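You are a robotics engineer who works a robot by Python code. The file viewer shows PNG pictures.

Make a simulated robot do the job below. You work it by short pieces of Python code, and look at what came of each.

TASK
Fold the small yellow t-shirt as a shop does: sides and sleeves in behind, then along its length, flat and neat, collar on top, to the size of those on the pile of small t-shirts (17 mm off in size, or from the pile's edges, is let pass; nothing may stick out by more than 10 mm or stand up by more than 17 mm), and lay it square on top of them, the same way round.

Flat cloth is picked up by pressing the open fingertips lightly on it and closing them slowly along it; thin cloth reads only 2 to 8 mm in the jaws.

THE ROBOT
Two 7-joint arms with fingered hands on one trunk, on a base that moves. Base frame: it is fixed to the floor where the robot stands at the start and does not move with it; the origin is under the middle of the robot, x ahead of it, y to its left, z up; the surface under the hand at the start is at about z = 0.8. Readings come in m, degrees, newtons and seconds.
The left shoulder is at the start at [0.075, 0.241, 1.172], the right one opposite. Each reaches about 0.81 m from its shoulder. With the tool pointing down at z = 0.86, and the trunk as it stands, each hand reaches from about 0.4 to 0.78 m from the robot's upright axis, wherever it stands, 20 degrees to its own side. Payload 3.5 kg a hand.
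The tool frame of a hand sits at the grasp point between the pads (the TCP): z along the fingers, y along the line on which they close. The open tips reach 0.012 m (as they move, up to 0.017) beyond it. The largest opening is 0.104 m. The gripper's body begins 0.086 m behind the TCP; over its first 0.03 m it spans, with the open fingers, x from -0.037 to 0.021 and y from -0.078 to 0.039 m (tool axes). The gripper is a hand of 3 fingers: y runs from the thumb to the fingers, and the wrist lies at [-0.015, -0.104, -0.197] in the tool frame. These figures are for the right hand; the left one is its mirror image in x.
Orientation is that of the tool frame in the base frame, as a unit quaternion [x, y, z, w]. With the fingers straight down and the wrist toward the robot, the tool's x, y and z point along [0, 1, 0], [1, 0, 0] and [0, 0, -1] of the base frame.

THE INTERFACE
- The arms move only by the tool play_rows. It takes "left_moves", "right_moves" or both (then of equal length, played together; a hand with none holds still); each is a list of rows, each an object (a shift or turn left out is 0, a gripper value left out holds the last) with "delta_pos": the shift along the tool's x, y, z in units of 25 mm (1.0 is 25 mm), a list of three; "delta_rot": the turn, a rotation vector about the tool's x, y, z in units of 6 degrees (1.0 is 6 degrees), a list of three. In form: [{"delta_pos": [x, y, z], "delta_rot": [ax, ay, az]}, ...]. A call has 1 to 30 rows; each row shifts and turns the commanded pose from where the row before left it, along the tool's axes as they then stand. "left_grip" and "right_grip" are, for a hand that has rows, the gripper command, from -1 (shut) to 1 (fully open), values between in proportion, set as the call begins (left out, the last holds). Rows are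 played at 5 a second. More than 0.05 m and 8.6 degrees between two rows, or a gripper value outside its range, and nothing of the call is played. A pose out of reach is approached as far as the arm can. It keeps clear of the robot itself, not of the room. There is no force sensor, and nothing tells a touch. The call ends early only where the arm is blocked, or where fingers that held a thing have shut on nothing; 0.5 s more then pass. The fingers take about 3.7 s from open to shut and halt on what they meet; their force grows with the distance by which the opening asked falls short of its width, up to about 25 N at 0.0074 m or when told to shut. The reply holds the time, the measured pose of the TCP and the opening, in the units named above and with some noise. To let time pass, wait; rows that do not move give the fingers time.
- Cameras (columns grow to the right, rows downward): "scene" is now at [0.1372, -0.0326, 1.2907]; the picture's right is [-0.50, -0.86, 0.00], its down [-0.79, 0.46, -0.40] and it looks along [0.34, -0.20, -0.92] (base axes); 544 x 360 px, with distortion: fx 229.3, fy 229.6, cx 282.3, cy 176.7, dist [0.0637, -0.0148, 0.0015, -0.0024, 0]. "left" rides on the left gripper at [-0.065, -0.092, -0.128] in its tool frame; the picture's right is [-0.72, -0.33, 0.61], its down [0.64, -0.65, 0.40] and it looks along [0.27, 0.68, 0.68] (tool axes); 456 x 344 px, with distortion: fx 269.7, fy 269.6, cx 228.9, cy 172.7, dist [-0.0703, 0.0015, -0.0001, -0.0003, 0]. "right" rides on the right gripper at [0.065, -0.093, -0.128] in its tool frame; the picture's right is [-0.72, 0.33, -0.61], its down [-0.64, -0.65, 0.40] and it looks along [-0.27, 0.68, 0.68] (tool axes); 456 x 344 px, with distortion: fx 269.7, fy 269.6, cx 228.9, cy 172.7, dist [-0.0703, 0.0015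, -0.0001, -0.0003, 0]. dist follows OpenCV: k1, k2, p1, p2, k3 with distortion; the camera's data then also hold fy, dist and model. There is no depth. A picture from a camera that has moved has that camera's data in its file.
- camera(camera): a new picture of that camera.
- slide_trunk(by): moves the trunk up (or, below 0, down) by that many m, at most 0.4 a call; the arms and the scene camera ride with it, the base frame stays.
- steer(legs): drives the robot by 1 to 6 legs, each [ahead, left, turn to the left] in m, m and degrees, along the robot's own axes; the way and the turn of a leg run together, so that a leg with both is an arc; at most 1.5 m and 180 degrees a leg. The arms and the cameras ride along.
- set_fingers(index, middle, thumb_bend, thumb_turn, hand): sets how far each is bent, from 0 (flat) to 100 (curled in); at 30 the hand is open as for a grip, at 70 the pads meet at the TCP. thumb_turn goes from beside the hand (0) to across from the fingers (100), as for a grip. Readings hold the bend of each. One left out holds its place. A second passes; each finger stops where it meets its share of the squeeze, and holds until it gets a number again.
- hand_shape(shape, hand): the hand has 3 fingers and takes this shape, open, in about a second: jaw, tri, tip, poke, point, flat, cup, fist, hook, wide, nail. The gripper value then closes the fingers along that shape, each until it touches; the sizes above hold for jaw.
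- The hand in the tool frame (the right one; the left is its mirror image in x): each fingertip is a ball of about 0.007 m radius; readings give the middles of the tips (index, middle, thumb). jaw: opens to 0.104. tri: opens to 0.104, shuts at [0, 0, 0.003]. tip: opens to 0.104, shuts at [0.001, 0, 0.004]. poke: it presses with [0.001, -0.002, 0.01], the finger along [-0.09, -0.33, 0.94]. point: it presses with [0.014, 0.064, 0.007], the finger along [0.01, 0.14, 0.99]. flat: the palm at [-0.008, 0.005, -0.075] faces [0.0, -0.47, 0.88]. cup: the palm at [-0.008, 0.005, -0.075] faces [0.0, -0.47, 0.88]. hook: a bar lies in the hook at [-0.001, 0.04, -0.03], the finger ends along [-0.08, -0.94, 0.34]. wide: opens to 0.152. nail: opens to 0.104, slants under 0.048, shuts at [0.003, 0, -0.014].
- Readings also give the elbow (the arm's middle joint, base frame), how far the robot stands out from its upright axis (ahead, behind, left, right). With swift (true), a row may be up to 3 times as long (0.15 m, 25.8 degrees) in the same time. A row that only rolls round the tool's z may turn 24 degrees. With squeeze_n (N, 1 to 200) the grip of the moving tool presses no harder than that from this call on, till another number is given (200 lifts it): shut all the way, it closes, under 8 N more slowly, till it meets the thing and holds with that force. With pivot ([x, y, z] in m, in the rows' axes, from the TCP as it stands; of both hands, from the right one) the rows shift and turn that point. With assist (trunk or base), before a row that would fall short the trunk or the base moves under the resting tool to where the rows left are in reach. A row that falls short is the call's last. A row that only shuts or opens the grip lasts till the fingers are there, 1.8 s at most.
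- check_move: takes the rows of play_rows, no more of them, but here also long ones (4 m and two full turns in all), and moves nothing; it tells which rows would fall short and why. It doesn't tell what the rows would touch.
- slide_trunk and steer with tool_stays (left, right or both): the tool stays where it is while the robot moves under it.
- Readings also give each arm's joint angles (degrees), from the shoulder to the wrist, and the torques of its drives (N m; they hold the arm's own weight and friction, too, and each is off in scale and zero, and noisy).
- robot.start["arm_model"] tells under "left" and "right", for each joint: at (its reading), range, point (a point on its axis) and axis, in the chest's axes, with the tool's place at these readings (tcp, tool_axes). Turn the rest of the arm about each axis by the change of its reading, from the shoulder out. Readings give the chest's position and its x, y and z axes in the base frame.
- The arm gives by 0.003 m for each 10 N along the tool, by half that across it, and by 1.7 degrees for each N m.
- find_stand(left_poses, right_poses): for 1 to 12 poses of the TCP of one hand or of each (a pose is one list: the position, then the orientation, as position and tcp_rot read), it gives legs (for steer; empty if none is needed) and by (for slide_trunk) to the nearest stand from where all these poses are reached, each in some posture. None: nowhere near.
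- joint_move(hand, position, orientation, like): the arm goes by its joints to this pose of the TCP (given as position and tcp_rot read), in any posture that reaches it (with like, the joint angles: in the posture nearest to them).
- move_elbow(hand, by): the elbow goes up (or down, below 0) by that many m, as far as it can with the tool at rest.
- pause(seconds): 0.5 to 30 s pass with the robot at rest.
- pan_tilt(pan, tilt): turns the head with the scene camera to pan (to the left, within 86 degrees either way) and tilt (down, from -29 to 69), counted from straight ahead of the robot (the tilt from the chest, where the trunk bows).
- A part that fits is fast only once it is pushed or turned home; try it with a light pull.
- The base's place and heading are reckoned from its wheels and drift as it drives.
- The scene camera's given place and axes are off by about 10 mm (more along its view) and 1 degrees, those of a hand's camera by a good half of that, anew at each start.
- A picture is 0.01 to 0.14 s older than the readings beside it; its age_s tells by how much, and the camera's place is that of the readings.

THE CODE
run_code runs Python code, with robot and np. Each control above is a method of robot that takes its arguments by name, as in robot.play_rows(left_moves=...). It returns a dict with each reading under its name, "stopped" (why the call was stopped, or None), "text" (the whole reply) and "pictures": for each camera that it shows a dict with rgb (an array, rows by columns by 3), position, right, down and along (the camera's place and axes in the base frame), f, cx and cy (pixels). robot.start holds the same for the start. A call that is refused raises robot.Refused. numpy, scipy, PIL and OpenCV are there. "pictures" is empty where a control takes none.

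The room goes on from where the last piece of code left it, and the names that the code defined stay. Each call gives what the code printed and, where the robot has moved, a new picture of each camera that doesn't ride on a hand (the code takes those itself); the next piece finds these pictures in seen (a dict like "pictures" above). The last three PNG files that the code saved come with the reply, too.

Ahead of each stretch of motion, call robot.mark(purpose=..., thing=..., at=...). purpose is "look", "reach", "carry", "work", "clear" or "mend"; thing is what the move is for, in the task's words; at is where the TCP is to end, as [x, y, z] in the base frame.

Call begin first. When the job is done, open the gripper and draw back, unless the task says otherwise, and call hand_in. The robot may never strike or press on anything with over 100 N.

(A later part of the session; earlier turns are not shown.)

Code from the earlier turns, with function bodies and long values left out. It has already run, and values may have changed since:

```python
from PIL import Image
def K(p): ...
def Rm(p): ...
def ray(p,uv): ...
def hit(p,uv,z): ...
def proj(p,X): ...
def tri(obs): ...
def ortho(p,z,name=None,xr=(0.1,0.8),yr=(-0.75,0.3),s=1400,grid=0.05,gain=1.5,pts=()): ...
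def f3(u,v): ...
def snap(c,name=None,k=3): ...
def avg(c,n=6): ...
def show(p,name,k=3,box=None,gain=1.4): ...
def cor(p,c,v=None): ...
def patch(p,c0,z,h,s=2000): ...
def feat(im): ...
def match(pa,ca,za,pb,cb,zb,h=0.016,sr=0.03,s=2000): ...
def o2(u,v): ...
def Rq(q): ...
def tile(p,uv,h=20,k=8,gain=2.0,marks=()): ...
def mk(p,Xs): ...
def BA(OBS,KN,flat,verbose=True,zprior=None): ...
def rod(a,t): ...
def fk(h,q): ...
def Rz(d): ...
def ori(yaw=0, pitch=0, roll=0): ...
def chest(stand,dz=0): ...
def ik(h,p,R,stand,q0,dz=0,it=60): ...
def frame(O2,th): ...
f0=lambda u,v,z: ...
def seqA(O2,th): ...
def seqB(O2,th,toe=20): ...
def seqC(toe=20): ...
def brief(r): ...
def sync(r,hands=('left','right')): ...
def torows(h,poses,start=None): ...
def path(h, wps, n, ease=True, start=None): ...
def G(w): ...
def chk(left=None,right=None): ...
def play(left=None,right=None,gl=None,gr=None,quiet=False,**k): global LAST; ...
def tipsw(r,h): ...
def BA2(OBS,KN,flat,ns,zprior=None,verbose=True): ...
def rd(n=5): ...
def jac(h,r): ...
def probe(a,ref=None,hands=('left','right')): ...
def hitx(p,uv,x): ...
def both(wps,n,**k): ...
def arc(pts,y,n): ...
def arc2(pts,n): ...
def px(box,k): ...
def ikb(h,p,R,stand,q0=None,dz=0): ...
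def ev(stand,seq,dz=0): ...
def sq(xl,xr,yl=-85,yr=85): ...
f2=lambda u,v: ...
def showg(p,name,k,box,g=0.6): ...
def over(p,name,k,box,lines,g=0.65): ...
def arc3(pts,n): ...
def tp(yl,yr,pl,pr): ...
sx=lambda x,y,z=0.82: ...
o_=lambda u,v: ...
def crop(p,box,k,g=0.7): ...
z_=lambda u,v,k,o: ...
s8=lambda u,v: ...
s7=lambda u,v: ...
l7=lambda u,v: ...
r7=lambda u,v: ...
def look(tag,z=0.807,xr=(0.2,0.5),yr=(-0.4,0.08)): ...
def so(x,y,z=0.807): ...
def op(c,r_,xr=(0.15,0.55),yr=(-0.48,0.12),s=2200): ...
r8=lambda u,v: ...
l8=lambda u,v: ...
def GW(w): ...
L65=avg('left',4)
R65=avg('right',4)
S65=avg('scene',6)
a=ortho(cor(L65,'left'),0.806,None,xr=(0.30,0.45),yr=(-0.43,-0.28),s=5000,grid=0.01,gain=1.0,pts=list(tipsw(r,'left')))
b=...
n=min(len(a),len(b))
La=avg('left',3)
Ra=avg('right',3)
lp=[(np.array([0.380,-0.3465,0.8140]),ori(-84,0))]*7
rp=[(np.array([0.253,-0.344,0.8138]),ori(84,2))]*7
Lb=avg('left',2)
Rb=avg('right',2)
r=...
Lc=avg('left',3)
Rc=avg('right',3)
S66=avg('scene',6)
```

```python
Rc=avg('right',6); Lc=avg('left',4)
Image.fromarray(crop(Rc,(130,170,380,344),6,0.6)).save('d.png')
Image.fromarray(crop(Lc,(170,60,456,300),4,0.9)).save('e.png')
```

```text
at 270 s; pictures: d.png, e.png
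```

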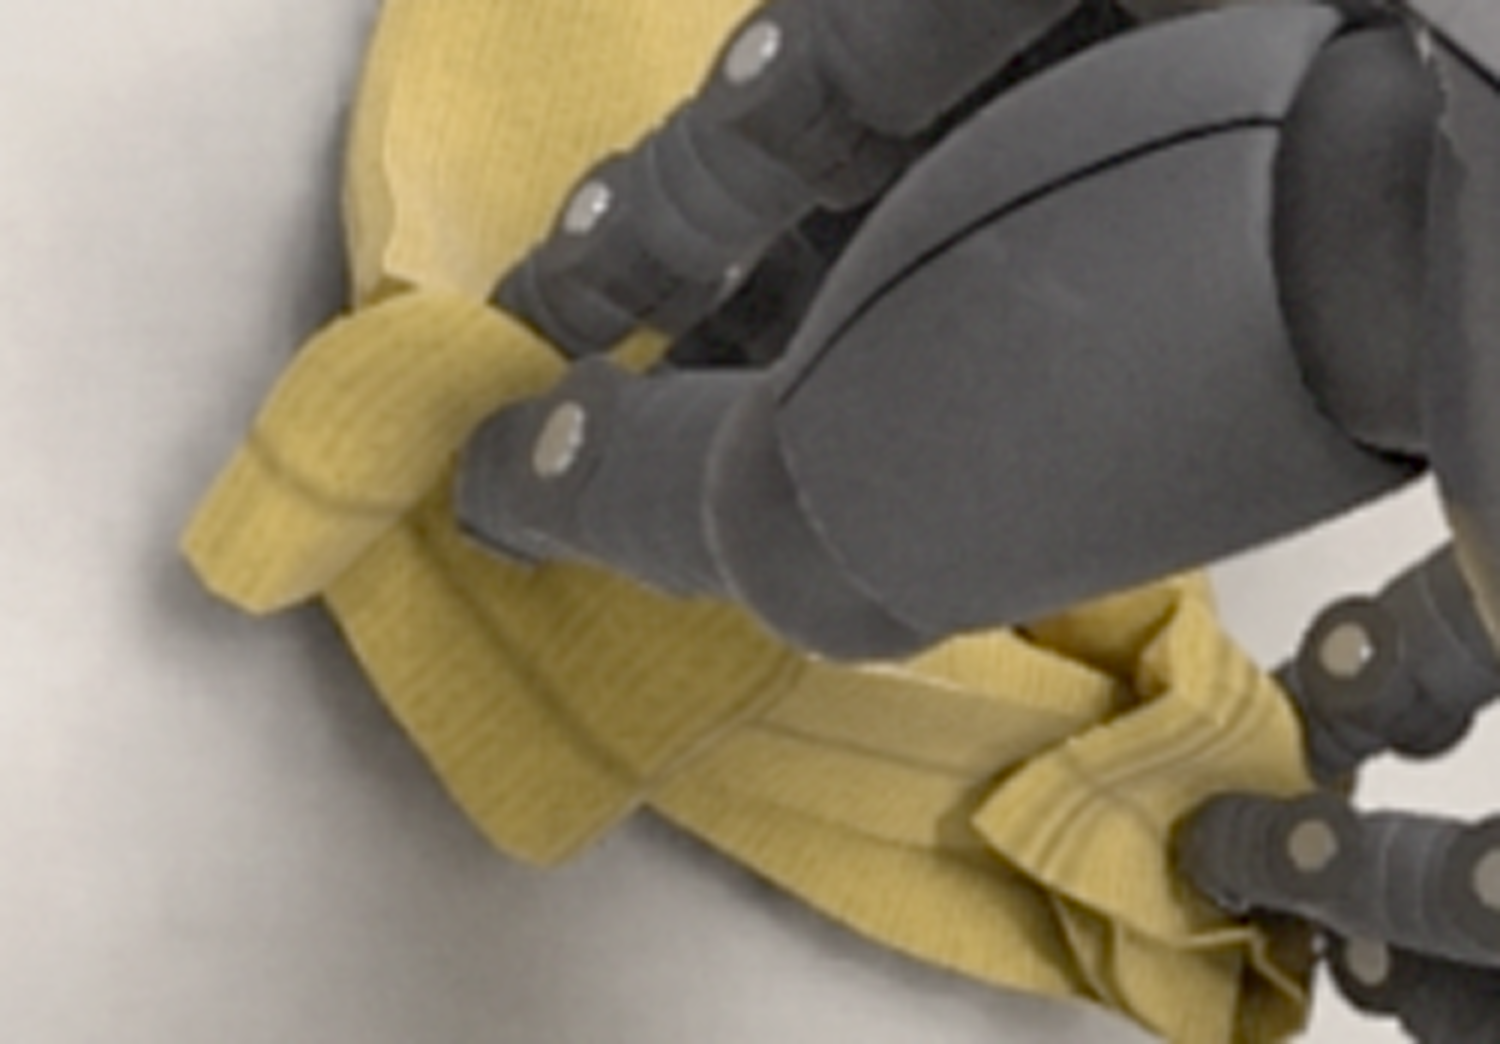

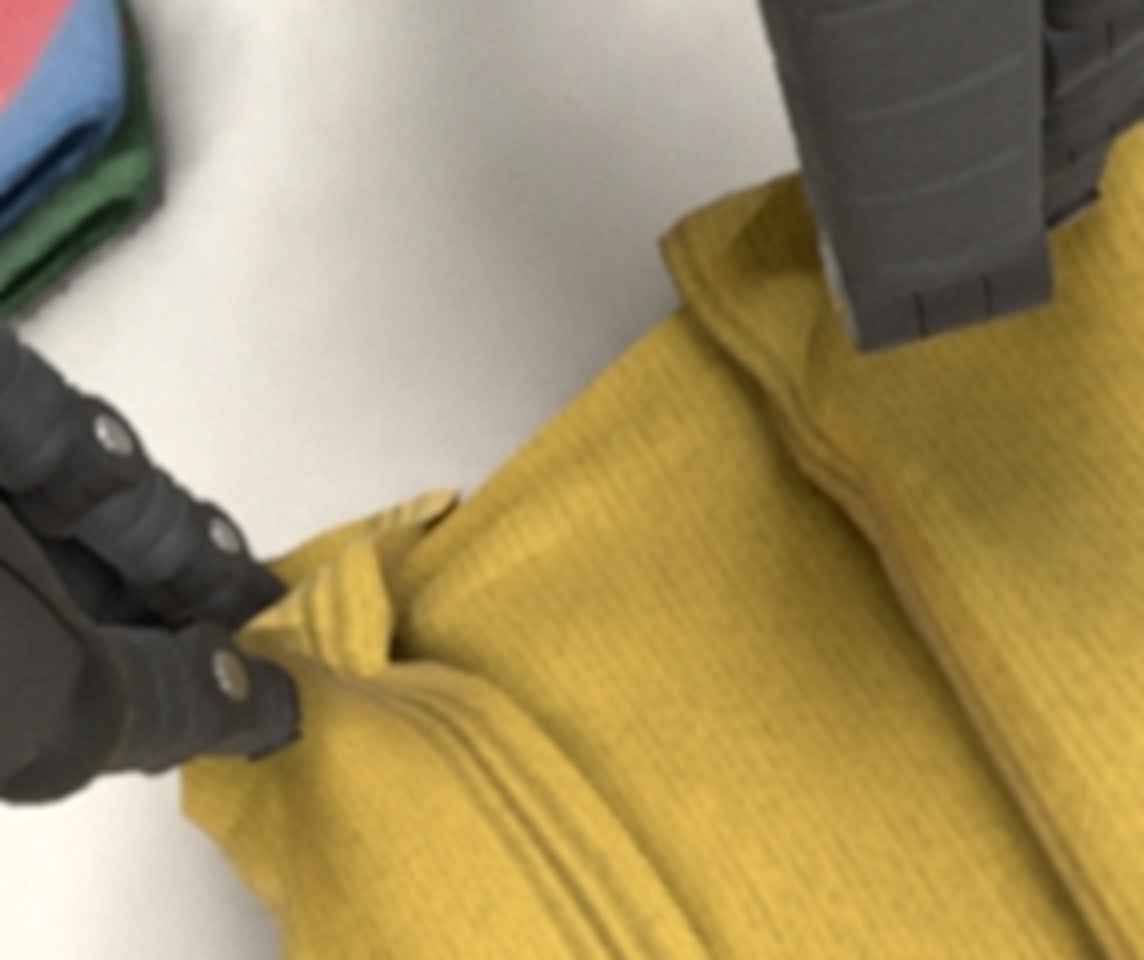

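```python
W=[(-0.339,0.858),(-0.312,0.897),(-0.265,0.932),(-0.205,0.951)]
lp=arc3([(0.380,y,z,-84,0) for y,z in W],12)
rp=arc3([(0.253,y+0.0025,z-0.001,84,2) for y,z in W],12)
r=chk(lp,rp)
if 'every row is in reach' in r['text']:
    robot.mark(purpose='work',thing='hem of the small yellow t-shirt',at=[0.380,-0.205,0.951])
    r=play(lp,rp,quiet=True)
    import time; time.sleep(0.3)
    look('67')
```

```text
every row is in reach
left fingertips at the last pose, as now bent (base frame): [[0.374, -0.21, 0.946], [0.391, -0.204, 0.948], [0.379, -0.195, 0.947]]
right fingertips at the last pose, as now bent (base frame): [[0.248, -0.199, 0.947], [0.267, -0.204, 0.947], [0.253, -0.214, 0.946]]
left pos [0.3791, -0.2039, 0.9509] err mm [-0.9  1.1 -0.1] deg [ 0.  0. -0.] w 0.0
right pos [0.2544, -0.2025, 0.9504] err mm [ 1.4 -0.   0.4] deg [-0.   0.1  0. ] w 0.0
NOTE ["left joints allow a turn about the tool's z of: [140.0, -70.0]", "right joints allow a turn about the tool's z of: [140.0, -100.0]"]
at 276 s; pictures: scene, b.png, a.png
```

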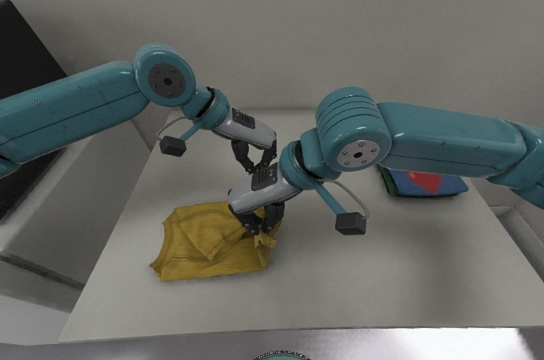

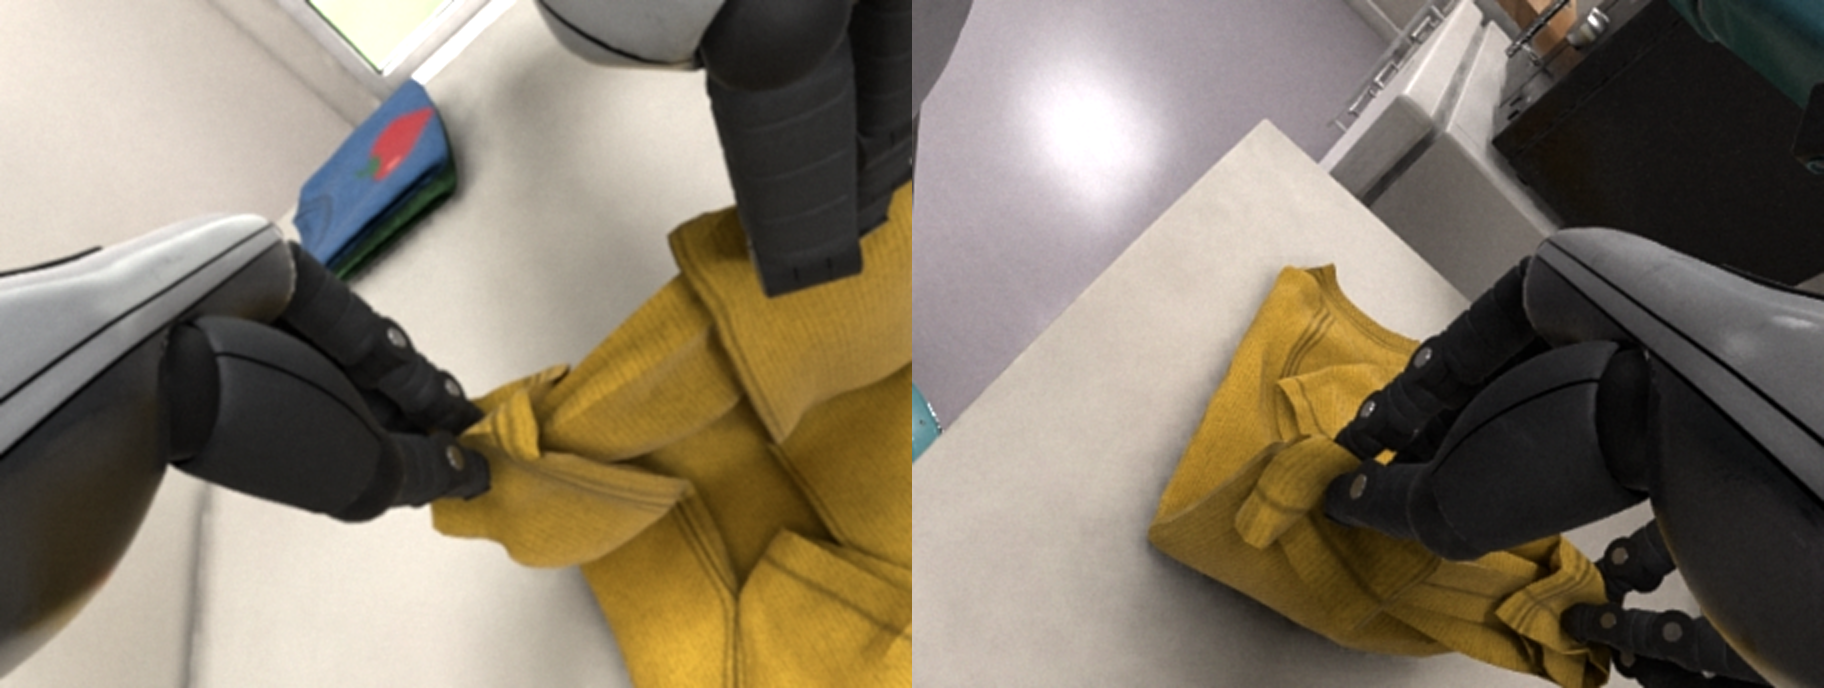

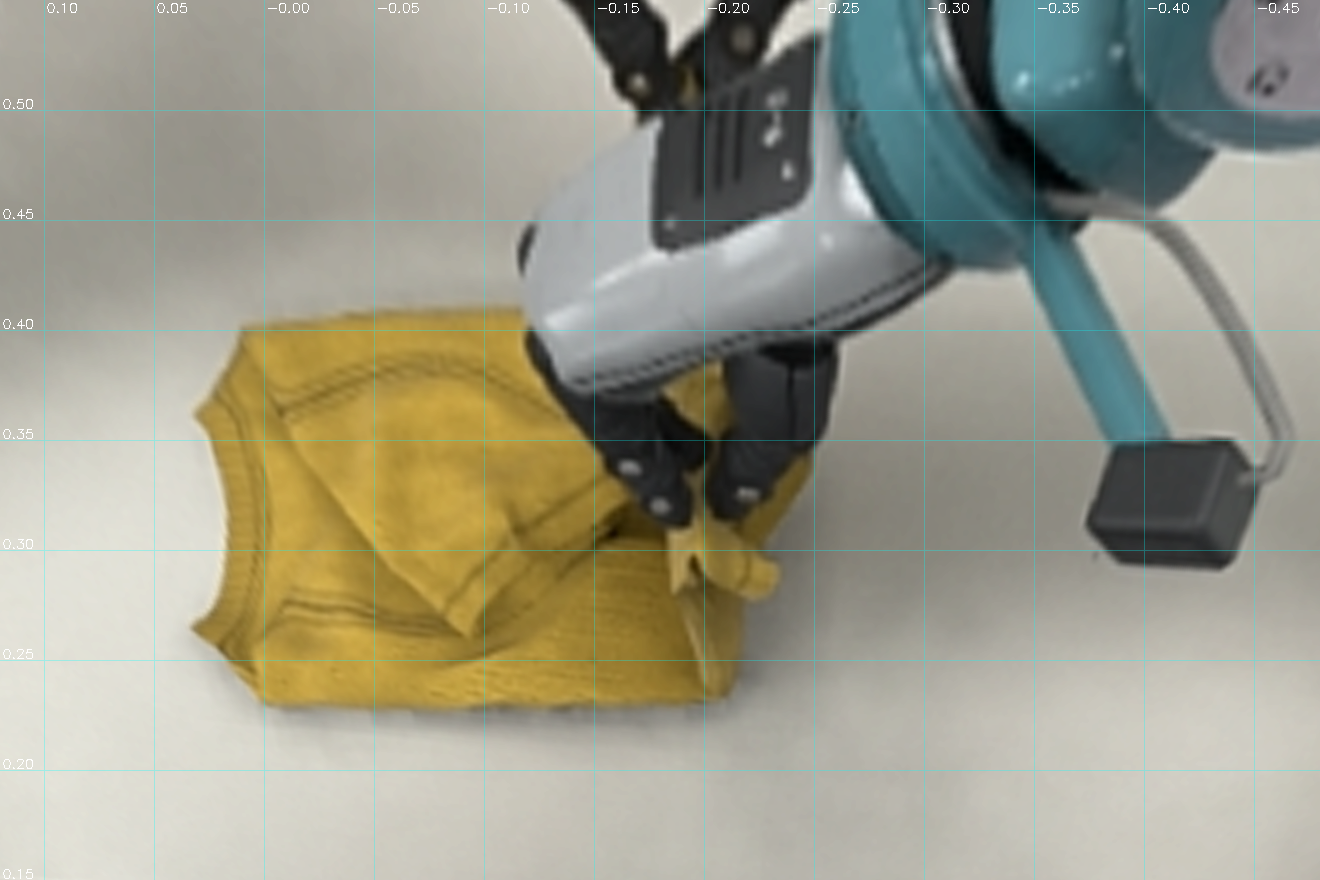

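```python
W=[(-0.205,0.951,0),(-0.165,0.954,3),(-0.122,0.939,7),(-0.085,0.906,11),(-0.063,0.868,14)]
lp=arc3([(0.380,y,z,-84-i*0.7,p) for i,(y,z,p) in enumerate(W)],13)
rp=arc3([(0.252,y+0.0015,z-0.001,84+i*0.5,2-p*0.4) for i,(y,z,p) in enumerate(W)],13)
r=chk(lp,rp)
if 'every row is in reach' in r['text']:
    robot.mark(purpose='work',thing='hem of the small yellow t-shirt',at=[0.380,-0.063,0.868])
    r=play(lp,rp,quiet=False)
    time.sleep(0.3)
    look('68')
```

```text
every row is in reach
left fingertips at the last pose, as now bent (base frame): [[0.374, -0.069, 0.864], [0.391, -0.064, 0.865], [0.379, -0.055, 0.861]]
right fingertips at the last pose, as now bent (base frame): [[0.247, -0.058, 0.864], [0.266, -0.062, 0.864], [0.252, -0.073, 0.865]]
left pos [0.3792, -0.0621, 0.8673] err mm [-0.8  0.9 -0.7] deg [0.1 0.1 0.1] w 0.0
right pos [0.2536, -0.0612, 0.868] err mm [1.6 0.3 1. ] deg [ 0.2  0.2 -0.2] w 0.0
NOTE ["left joints allow a turn about the tool's z of: [130.0, -80.0]", "right joints allow a turn about the tool's z of: [100.0, -70.0]"]
t 278.6 stopped None base [-0.1049, -0.2137, -0.0] chest [-0.0471, -0.2147, 1.1758]
  left [0.3792, -0.0621, 0.8673] [0.992, 0.029, 0.003, 0.121] w 0.0 q [62.6, 49.7, -64.6, 93.1, 110.9, -57.2, -62.3] elb [0.152, 0.239, 1.056]
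     tips [[-0.0075, 0.0049, 0.0052], [0.0121, 0.0013, 0.0035], [0.0002, -0.0086, 0.0045]] bend [68.0, 72.0, 70.0, 100.0] tq [6.52, 2.65, 8.85, 1.77, 0.53, 0.43, 0.18]
  right [0.2536, -0.0612, 0.868] [0.037, 0.999, -0.03, -0.003] w 0.0 q [75.9, 1.5, -86.4, 96.5, 62.9, -62.0, 8.6] elb [0.252, -0.434, 1.057]
     tips [[0.0059, 0.003, 0.0041], [-0.0133, -0.0003, 0.0039], [0.0001, -0.0119, 0.0034]] bend [69.0, 72.0, 69.0, 100.0] tq [11.5, -2.25, 5.05, 1.92, 0.02, 0.64, 0.01]
at 279 s; pictures: scene, b.png, a.png
```

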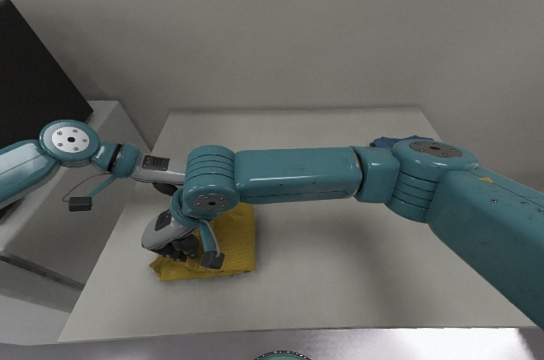

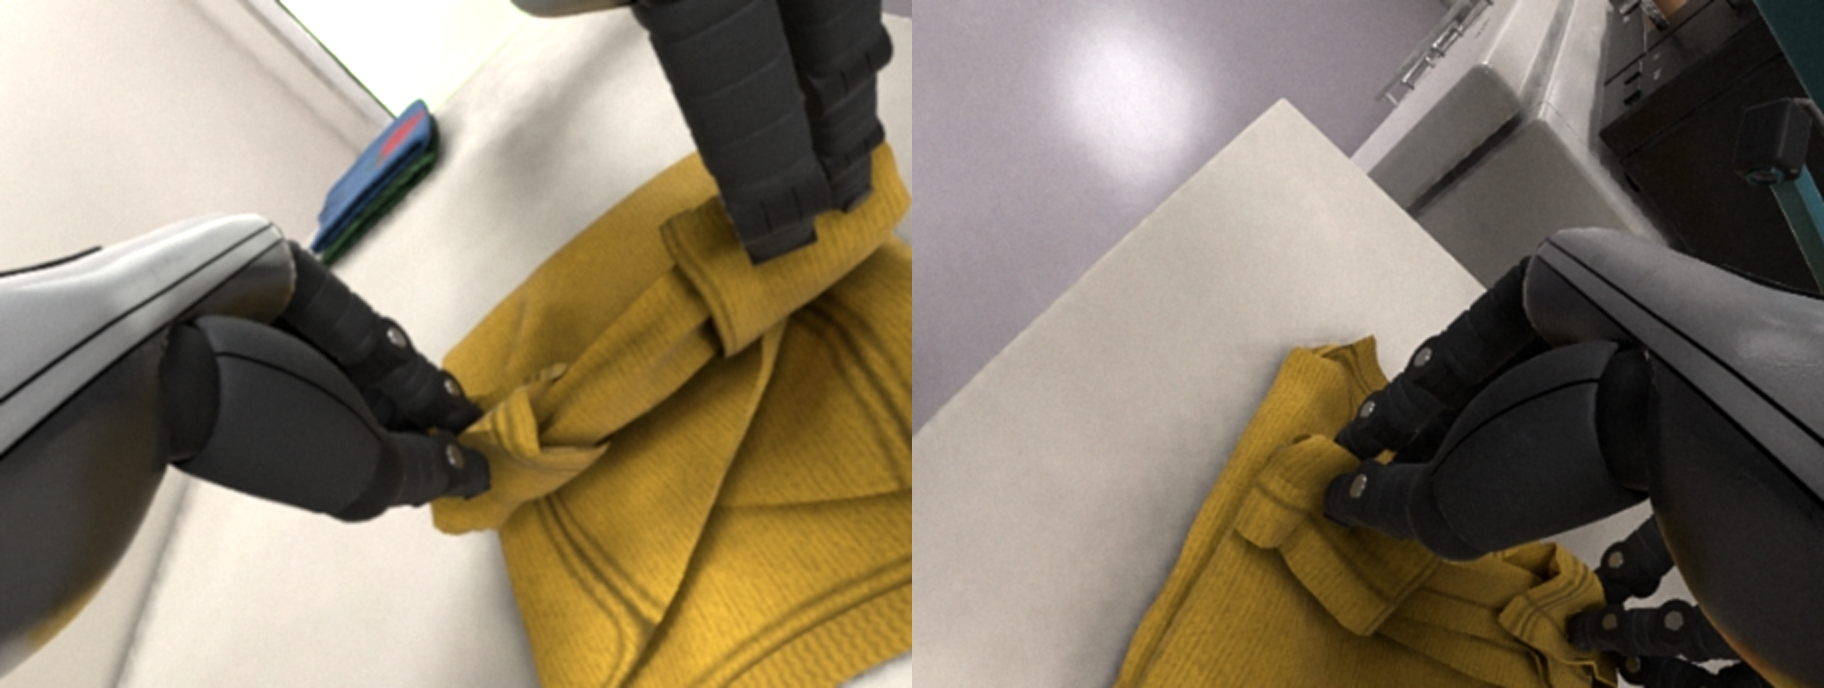

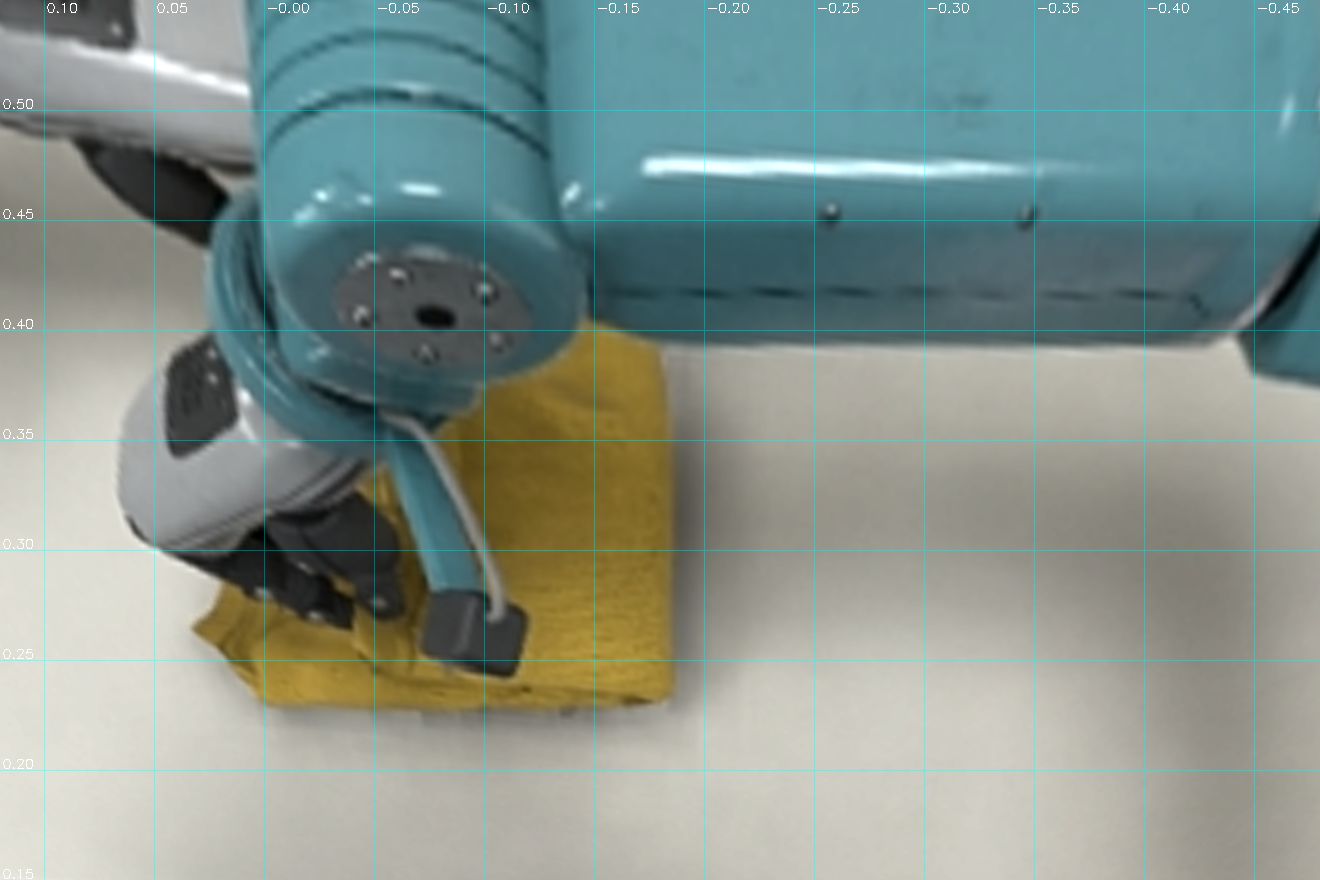

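```python
lp=path('left',[((0.380,-0.062,0.843),ori(-87,10))],4); rp=path('right',[((0.253,-0.0615,0.842),ori(86,0))],4)
r=play(lp,rp,quiet=True)
W=[(-0.062,0.843,10),(-0.058,0.842,4),(-0.036,0.841,-2),(-0.004,0.837,-6),(0.030,0.834,-8),(0.046,0.846,-6),(0.05,0.875,0)]
lp=arc3([(0.380,y,z,-87,p) for i,(y,z,p) in enumerate(W)],18)
rp=arc3([(0.253,y,z-0.001,86-i*1.5,p) for i,((y,z,_),p) in enumerate(zip(W,[0,3,8,11,13,12,8]))],18)
r=chk(lp,rp)
if 'every row is in reach' in r['text']:
    robot.mark(purpose='clear',thing='hem of the small yellow t-shirt',at=[0.380,0.05,0.875])
    r=play(lp,rp,gl=GW(0.03),gr=GW(0.03),quiet=False)
    time.sleep(0.3)
    look('69')
```

```text
left pos [0.379, -0.0616, 0.8424] err mm [-1.   0.4 -0.6] deg [-0.2  0.1 -0.3] w 0.0
right pos [0.2536, -0.0613, 0.8429] err mm [0.6 0.2 0.9] deg [ 0.1  0.1 -0.2] w 0.0
NOTE ["left joints allow a turn about the tool's z of: [130.0, -80.0]", "right joints allow a turn about the tool's z of: [110.0, -80.0]"]
every row is in reach
left fingertips at the last pose, as now bent (base frame): [[0.372, 0.046, 0.869], [0.391, 0.051, 0.871], [0.379, 0.06, 0.87]]
right fingertips at the last pose, as now bent (base frame): [[0.249, 0.055, 0.872], [0.267, 0.048, 0.871], [0.251, 0.039, 0.869]]
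left pos [0.3794, 0.0513, 0.8746] err mm [-0.6  1.3 -0.4] deg [-0.3 -0.   0.1] w 0.0319
right pos [0.2542, 0.0499, 0.8756] err mm [ 1.2 -0.1  1.6] deg [-0.   0.1 -0. ] w 0.031
NOTE ["left joints allow a turn about the tool's z of: [130.0, -80.0]", "right joints allow a turn about the tool's z of: [50.0, -50.0]"]
t 284.1 stopped None base [-0.1049, -0.2137, -0.0] chest [-0.0475, -0.215, 1.1762]
  left [0.3794, 0.0513, 0.8746] [1.0, 0.027, 0.0, 0.003] w 0.0319 q [70.4, 58.8, -69.3, 90.7, 109.1, -67.7, -65.2] elb [0.134, 0.27, 1.097]
     tips [[-0.0058, 0.0219, 0.0047], [0.0108, 0.0215, 0.003], [0.0004, -0.0226, 0.0034]] bend [59.0, 59.0, 57.0, 100.0] tq [5.65, 2.88, 9.13, 0.84, 0.68, 0.23, 0.15]
  right [0.2542, 0.0499, 0.8756] [0.113, 0.991, 0.069, 0.007] w 0.031 q [71.8, -12.7, -86.7, 82.5, 48.2, -52.3, 20.6] elb [0.23, -0.361, 1.044]
     tips [[0.0058, 0.0225, 0.0039], [-0.0108, 0.0218, 0.0042], [-0.0002, -0.0226, 0.0025]] bend [59.0, 59.0, 59.0, 100.0] tq [11.58, -3.65, 4.93, 2.13, -0.03, 0.8, -0.06]
at 284 s; pictures: scene, b.png, a.png
```

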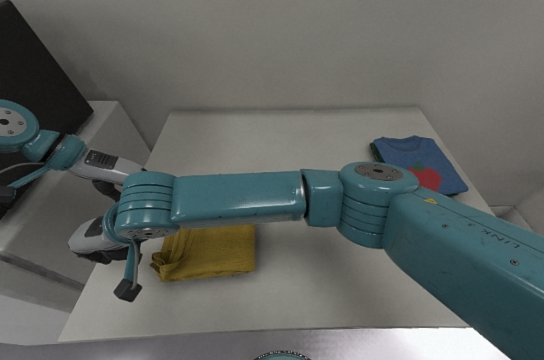

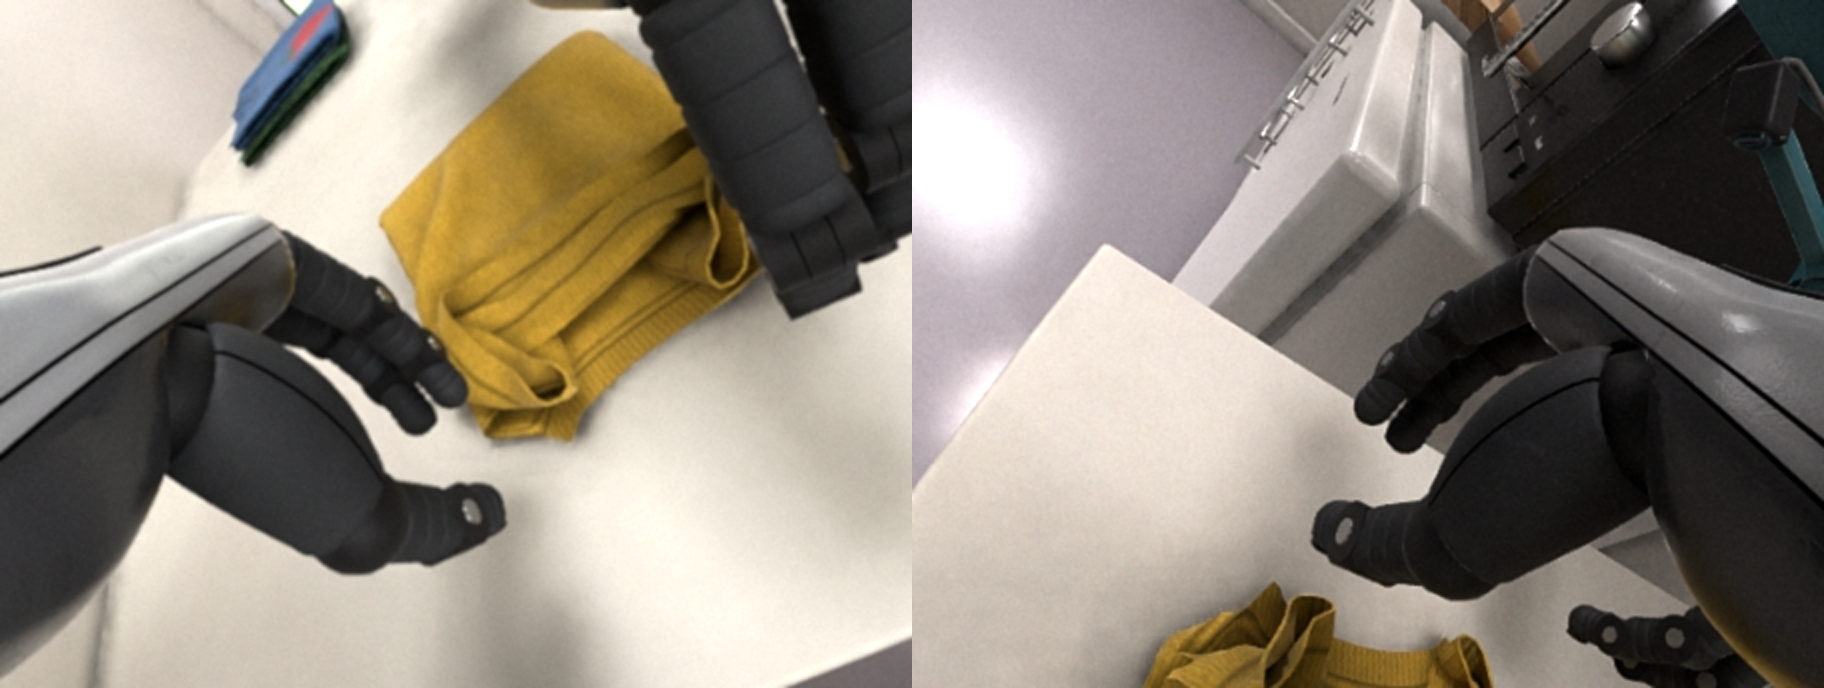

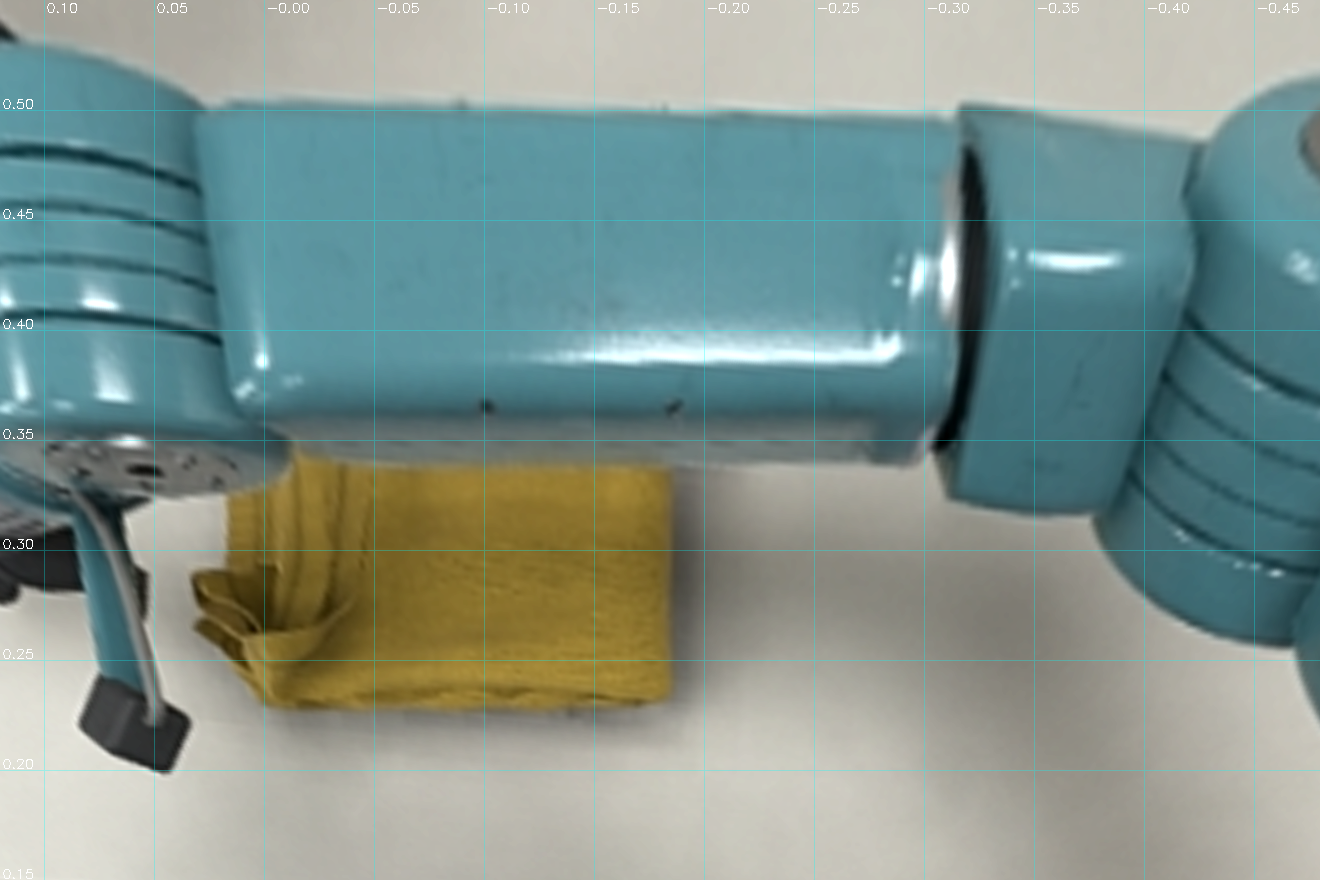

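```python
rp=path('right',[((0.258,0.0,0.895),ori(76,6)),((0.28,-0.12,0.895),ori(68,3)),((0.30,-0.225,0.875),ori(58,0))],13)
r=chk(None,rp)
robot.mark(purpose='reach',thing='fold end of the small yellow t-shirt',at=[0.30,-0.225,0.875])
r=play(None,rp,quiet=True)
time.sleep(0.3)
L70=avg('left',8); R70=avg('right',8); S70=avg('scene',10)
ortho(cor(S70,'scene'),0.815,'a.png',xr=(0.19,0.46),yr=(-0.24,0.08),s=3500,grid=0.02)
Image.fromarray(crop(L70,(170,0,456,240),5,0.9)).save('b.png')
Image.fromarray(crop(R70,(0,0,300,240),5,0.8)).save('c.png')
```

```text
every row is in reach
right fingertips at the last pose, as now bent (base frame): [[0.307, -0.203, 0.872], [0.321, -0.212, 0.872], [0.288, -0.244, 0.873]]
right pos [0.3003, -0.2251, 0.8758] err mm [ 0.3 -0.1  0.8] deg [ 0.3  0.3 -0.2] w 0.0307
NOTE ["right joints allow a turn about the tool's z of: [130.0, -200.0]"]
at 287 s; pictures: scene, a.png, b.png, c.png
```

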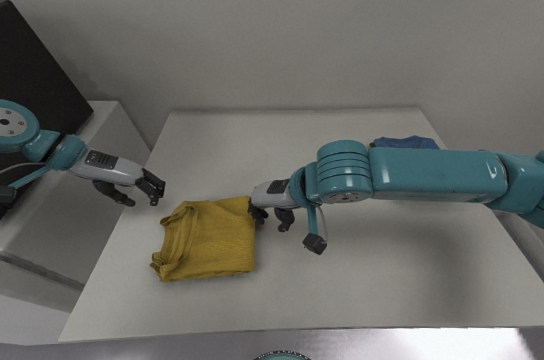

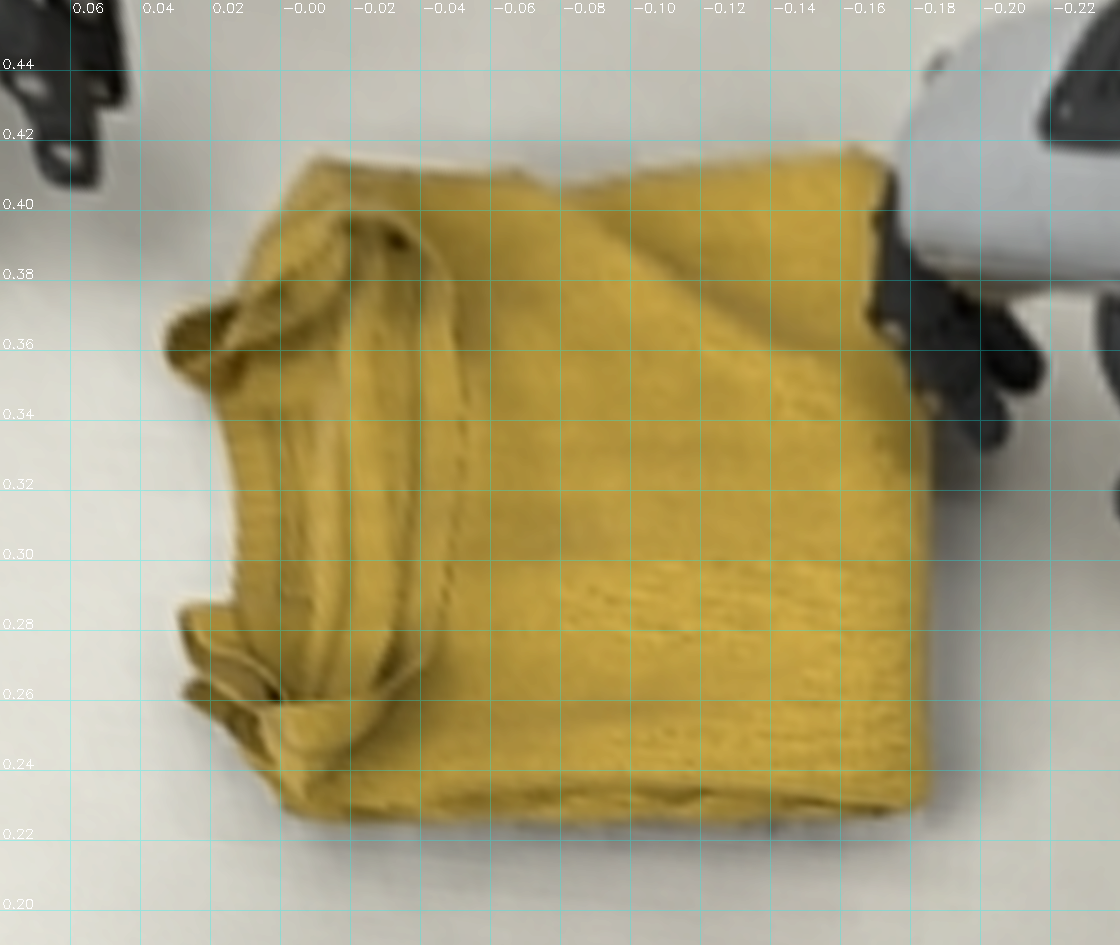

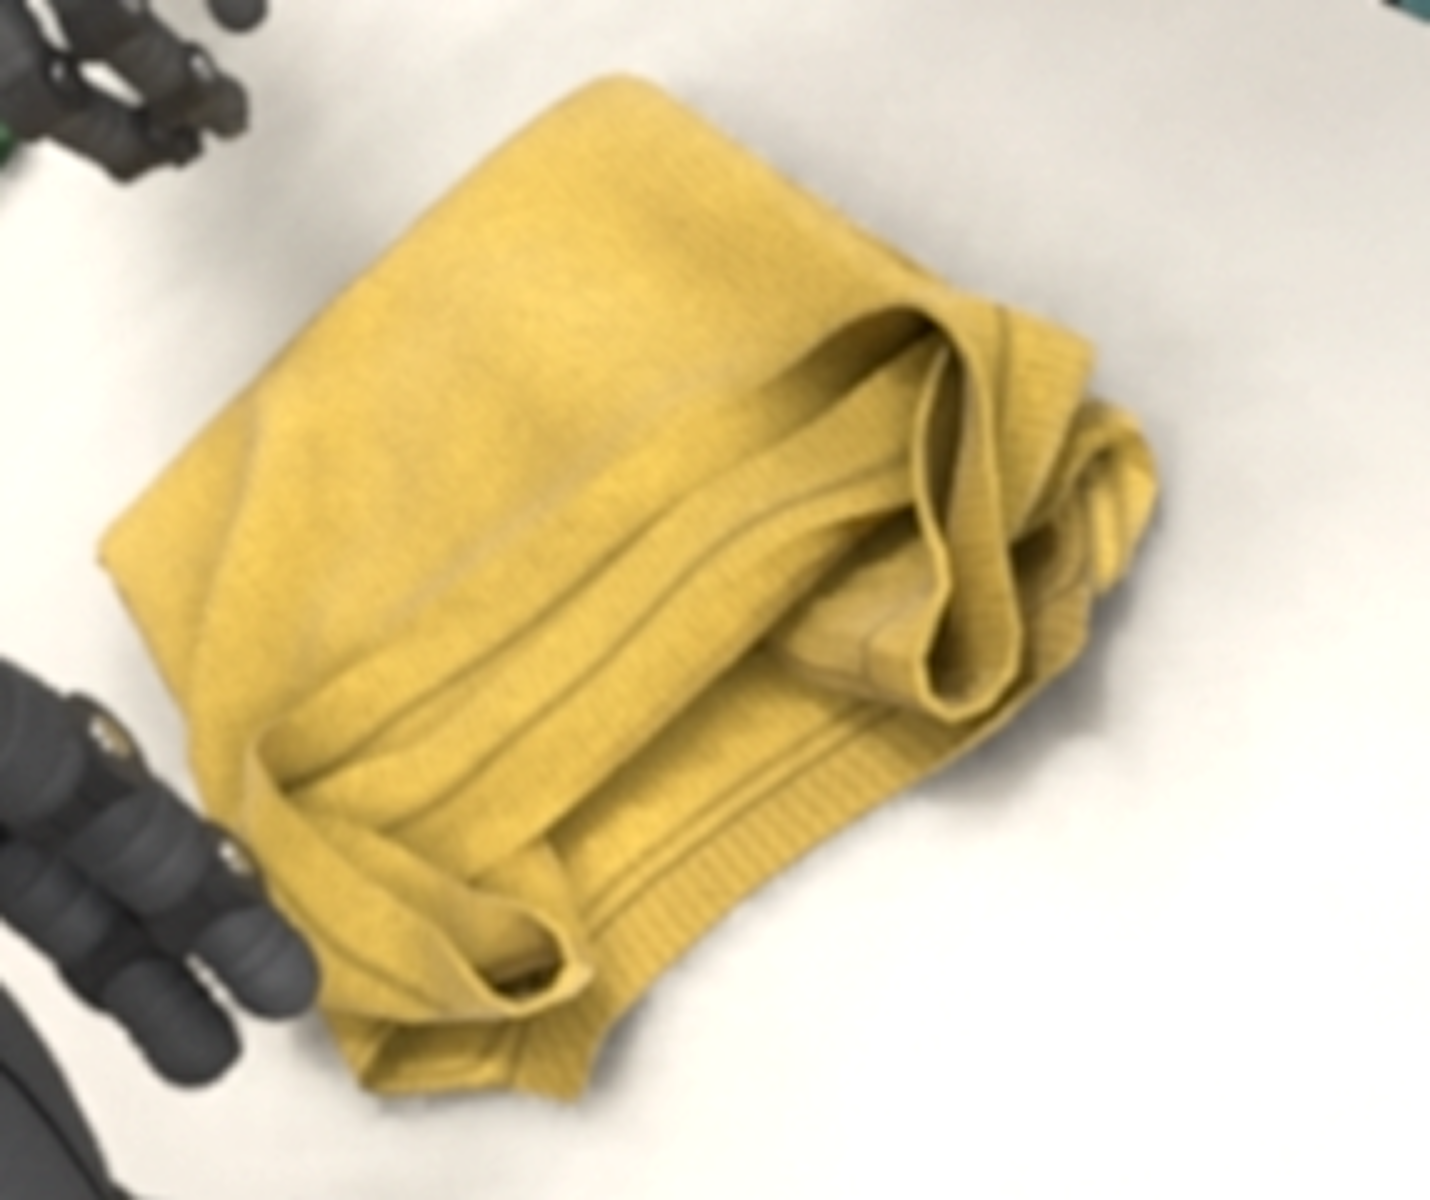

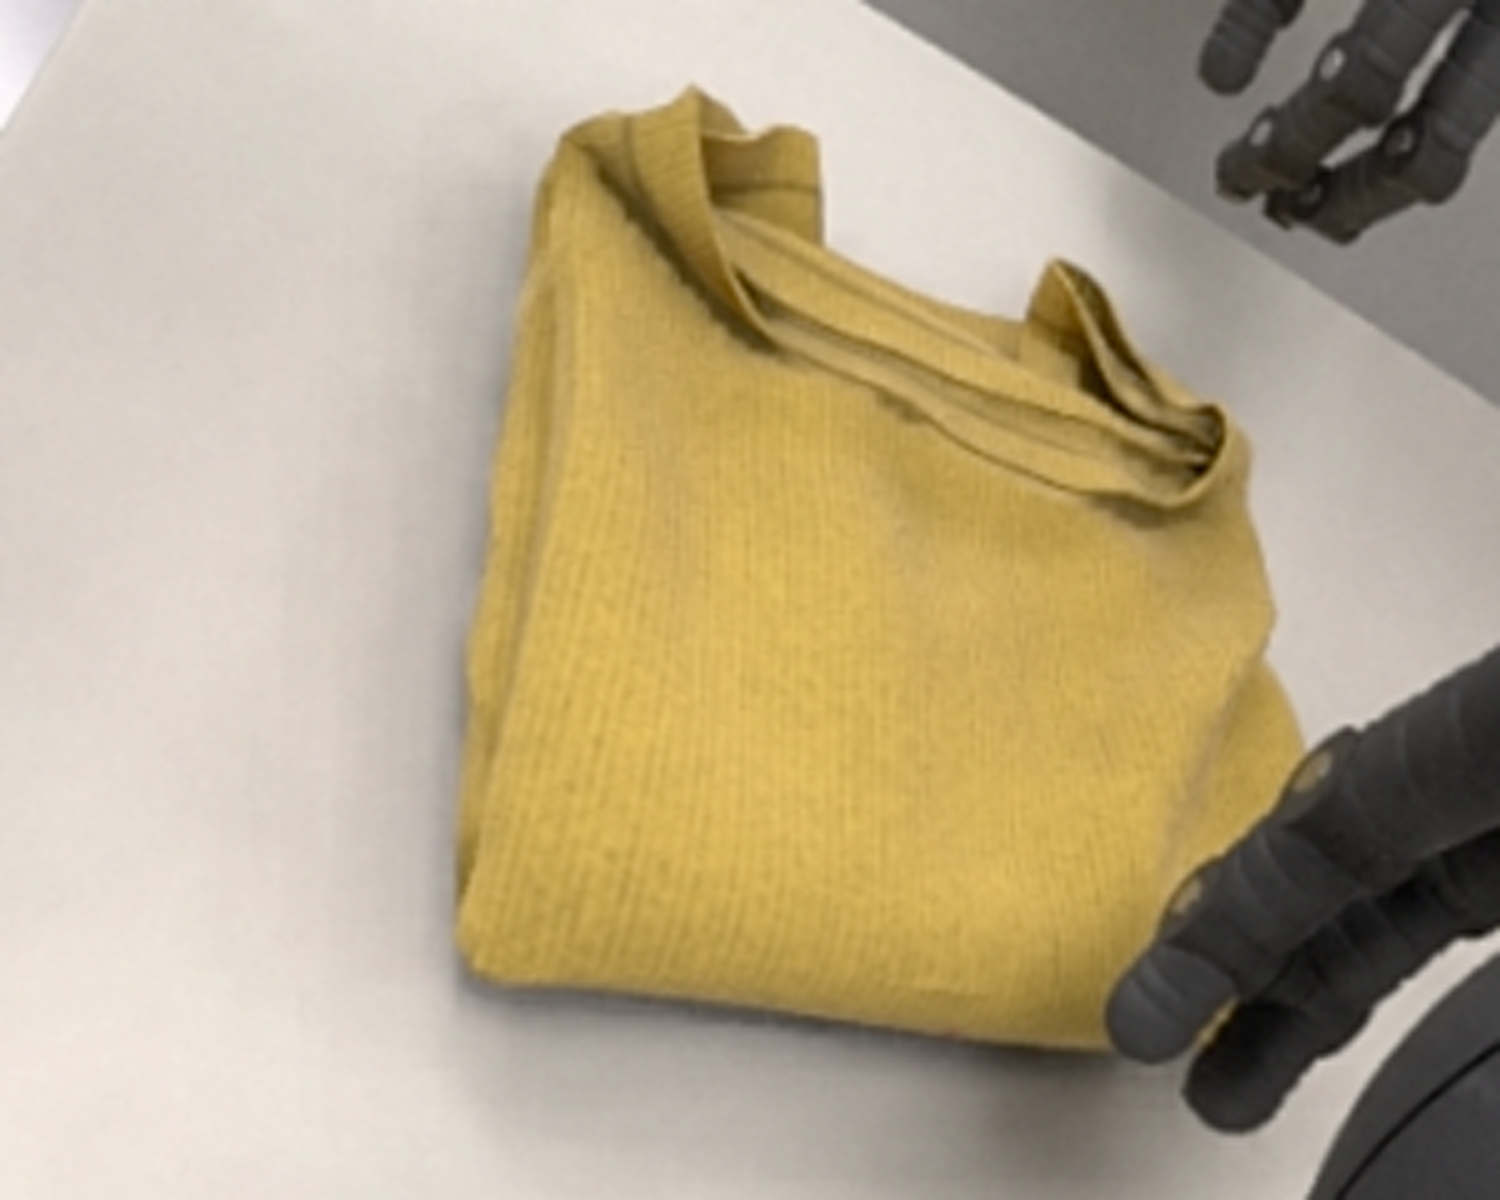

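```python
lp=path('left',[((0.345,-0.02,0.885),ori(-86,4)),((0.324,-0.068,0.862),ori(-85,5)),((0.322,-0.070,0.8270),ori(-85,5))],13)
rp=path('right',[((0.284,-0.172,0.862),ori(66,8)),((0.278,-0.160,0.8195),ori(68,9))],13)
r=chk(lp,rp)
if 'every row is in reach' in r['text']:
    robot.mark(purpose='mend',thing='hem of the small yellow t-shirt',at=[0.322,-0.070,0.827])
    r=play(lp,rp,gl=GW(0.002),gr=GW(0.006),quiet=True); probe(r)
    time.sleep(0.3); look('71',z=0.815)
```

```text
every row is in reach
left fingertips at the last pose, as now bent (base frame): [[0.317, -0.092, 0.824], [0.334, -0.09, 0.825], [0.319, -0.047, 0.821]]
right fingertips at the last pose, as now bent (base frame): [[0.281, -0.137, 0.82], [0.297, -0.143, 0.82], [0.27, -0.18, 0.814]]
left pos [0.3209, -0.0691, 0.8258] err mm [-1.1  0.9 -1.2] deg [-0.  -0.1 -0.2] w 0.0
right pos [0.2786, -0.1601, 0.8222] err mm [ 0.6 -0.1  2.7] deg [ 0.   0.  -0.1] w 0.005
NOTE ["left joints allow a turn about the tool's z of: [160.0, -120.0]", "right joints allow a turn about the tool's z of: [90.0, -200.0]"]
   left tipz [2.3 2.3 2.7] tipy [ 0.4  1.1 -3.7] low [0.8165 0.8166 0.8158]
   right tipz [4.4 3.4 3.9] tipy [ 10.6  10.  -11. ] low [0.8125 0.8134 0.8096]
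at 291 s; pictures: scene, b.png, a.png
```

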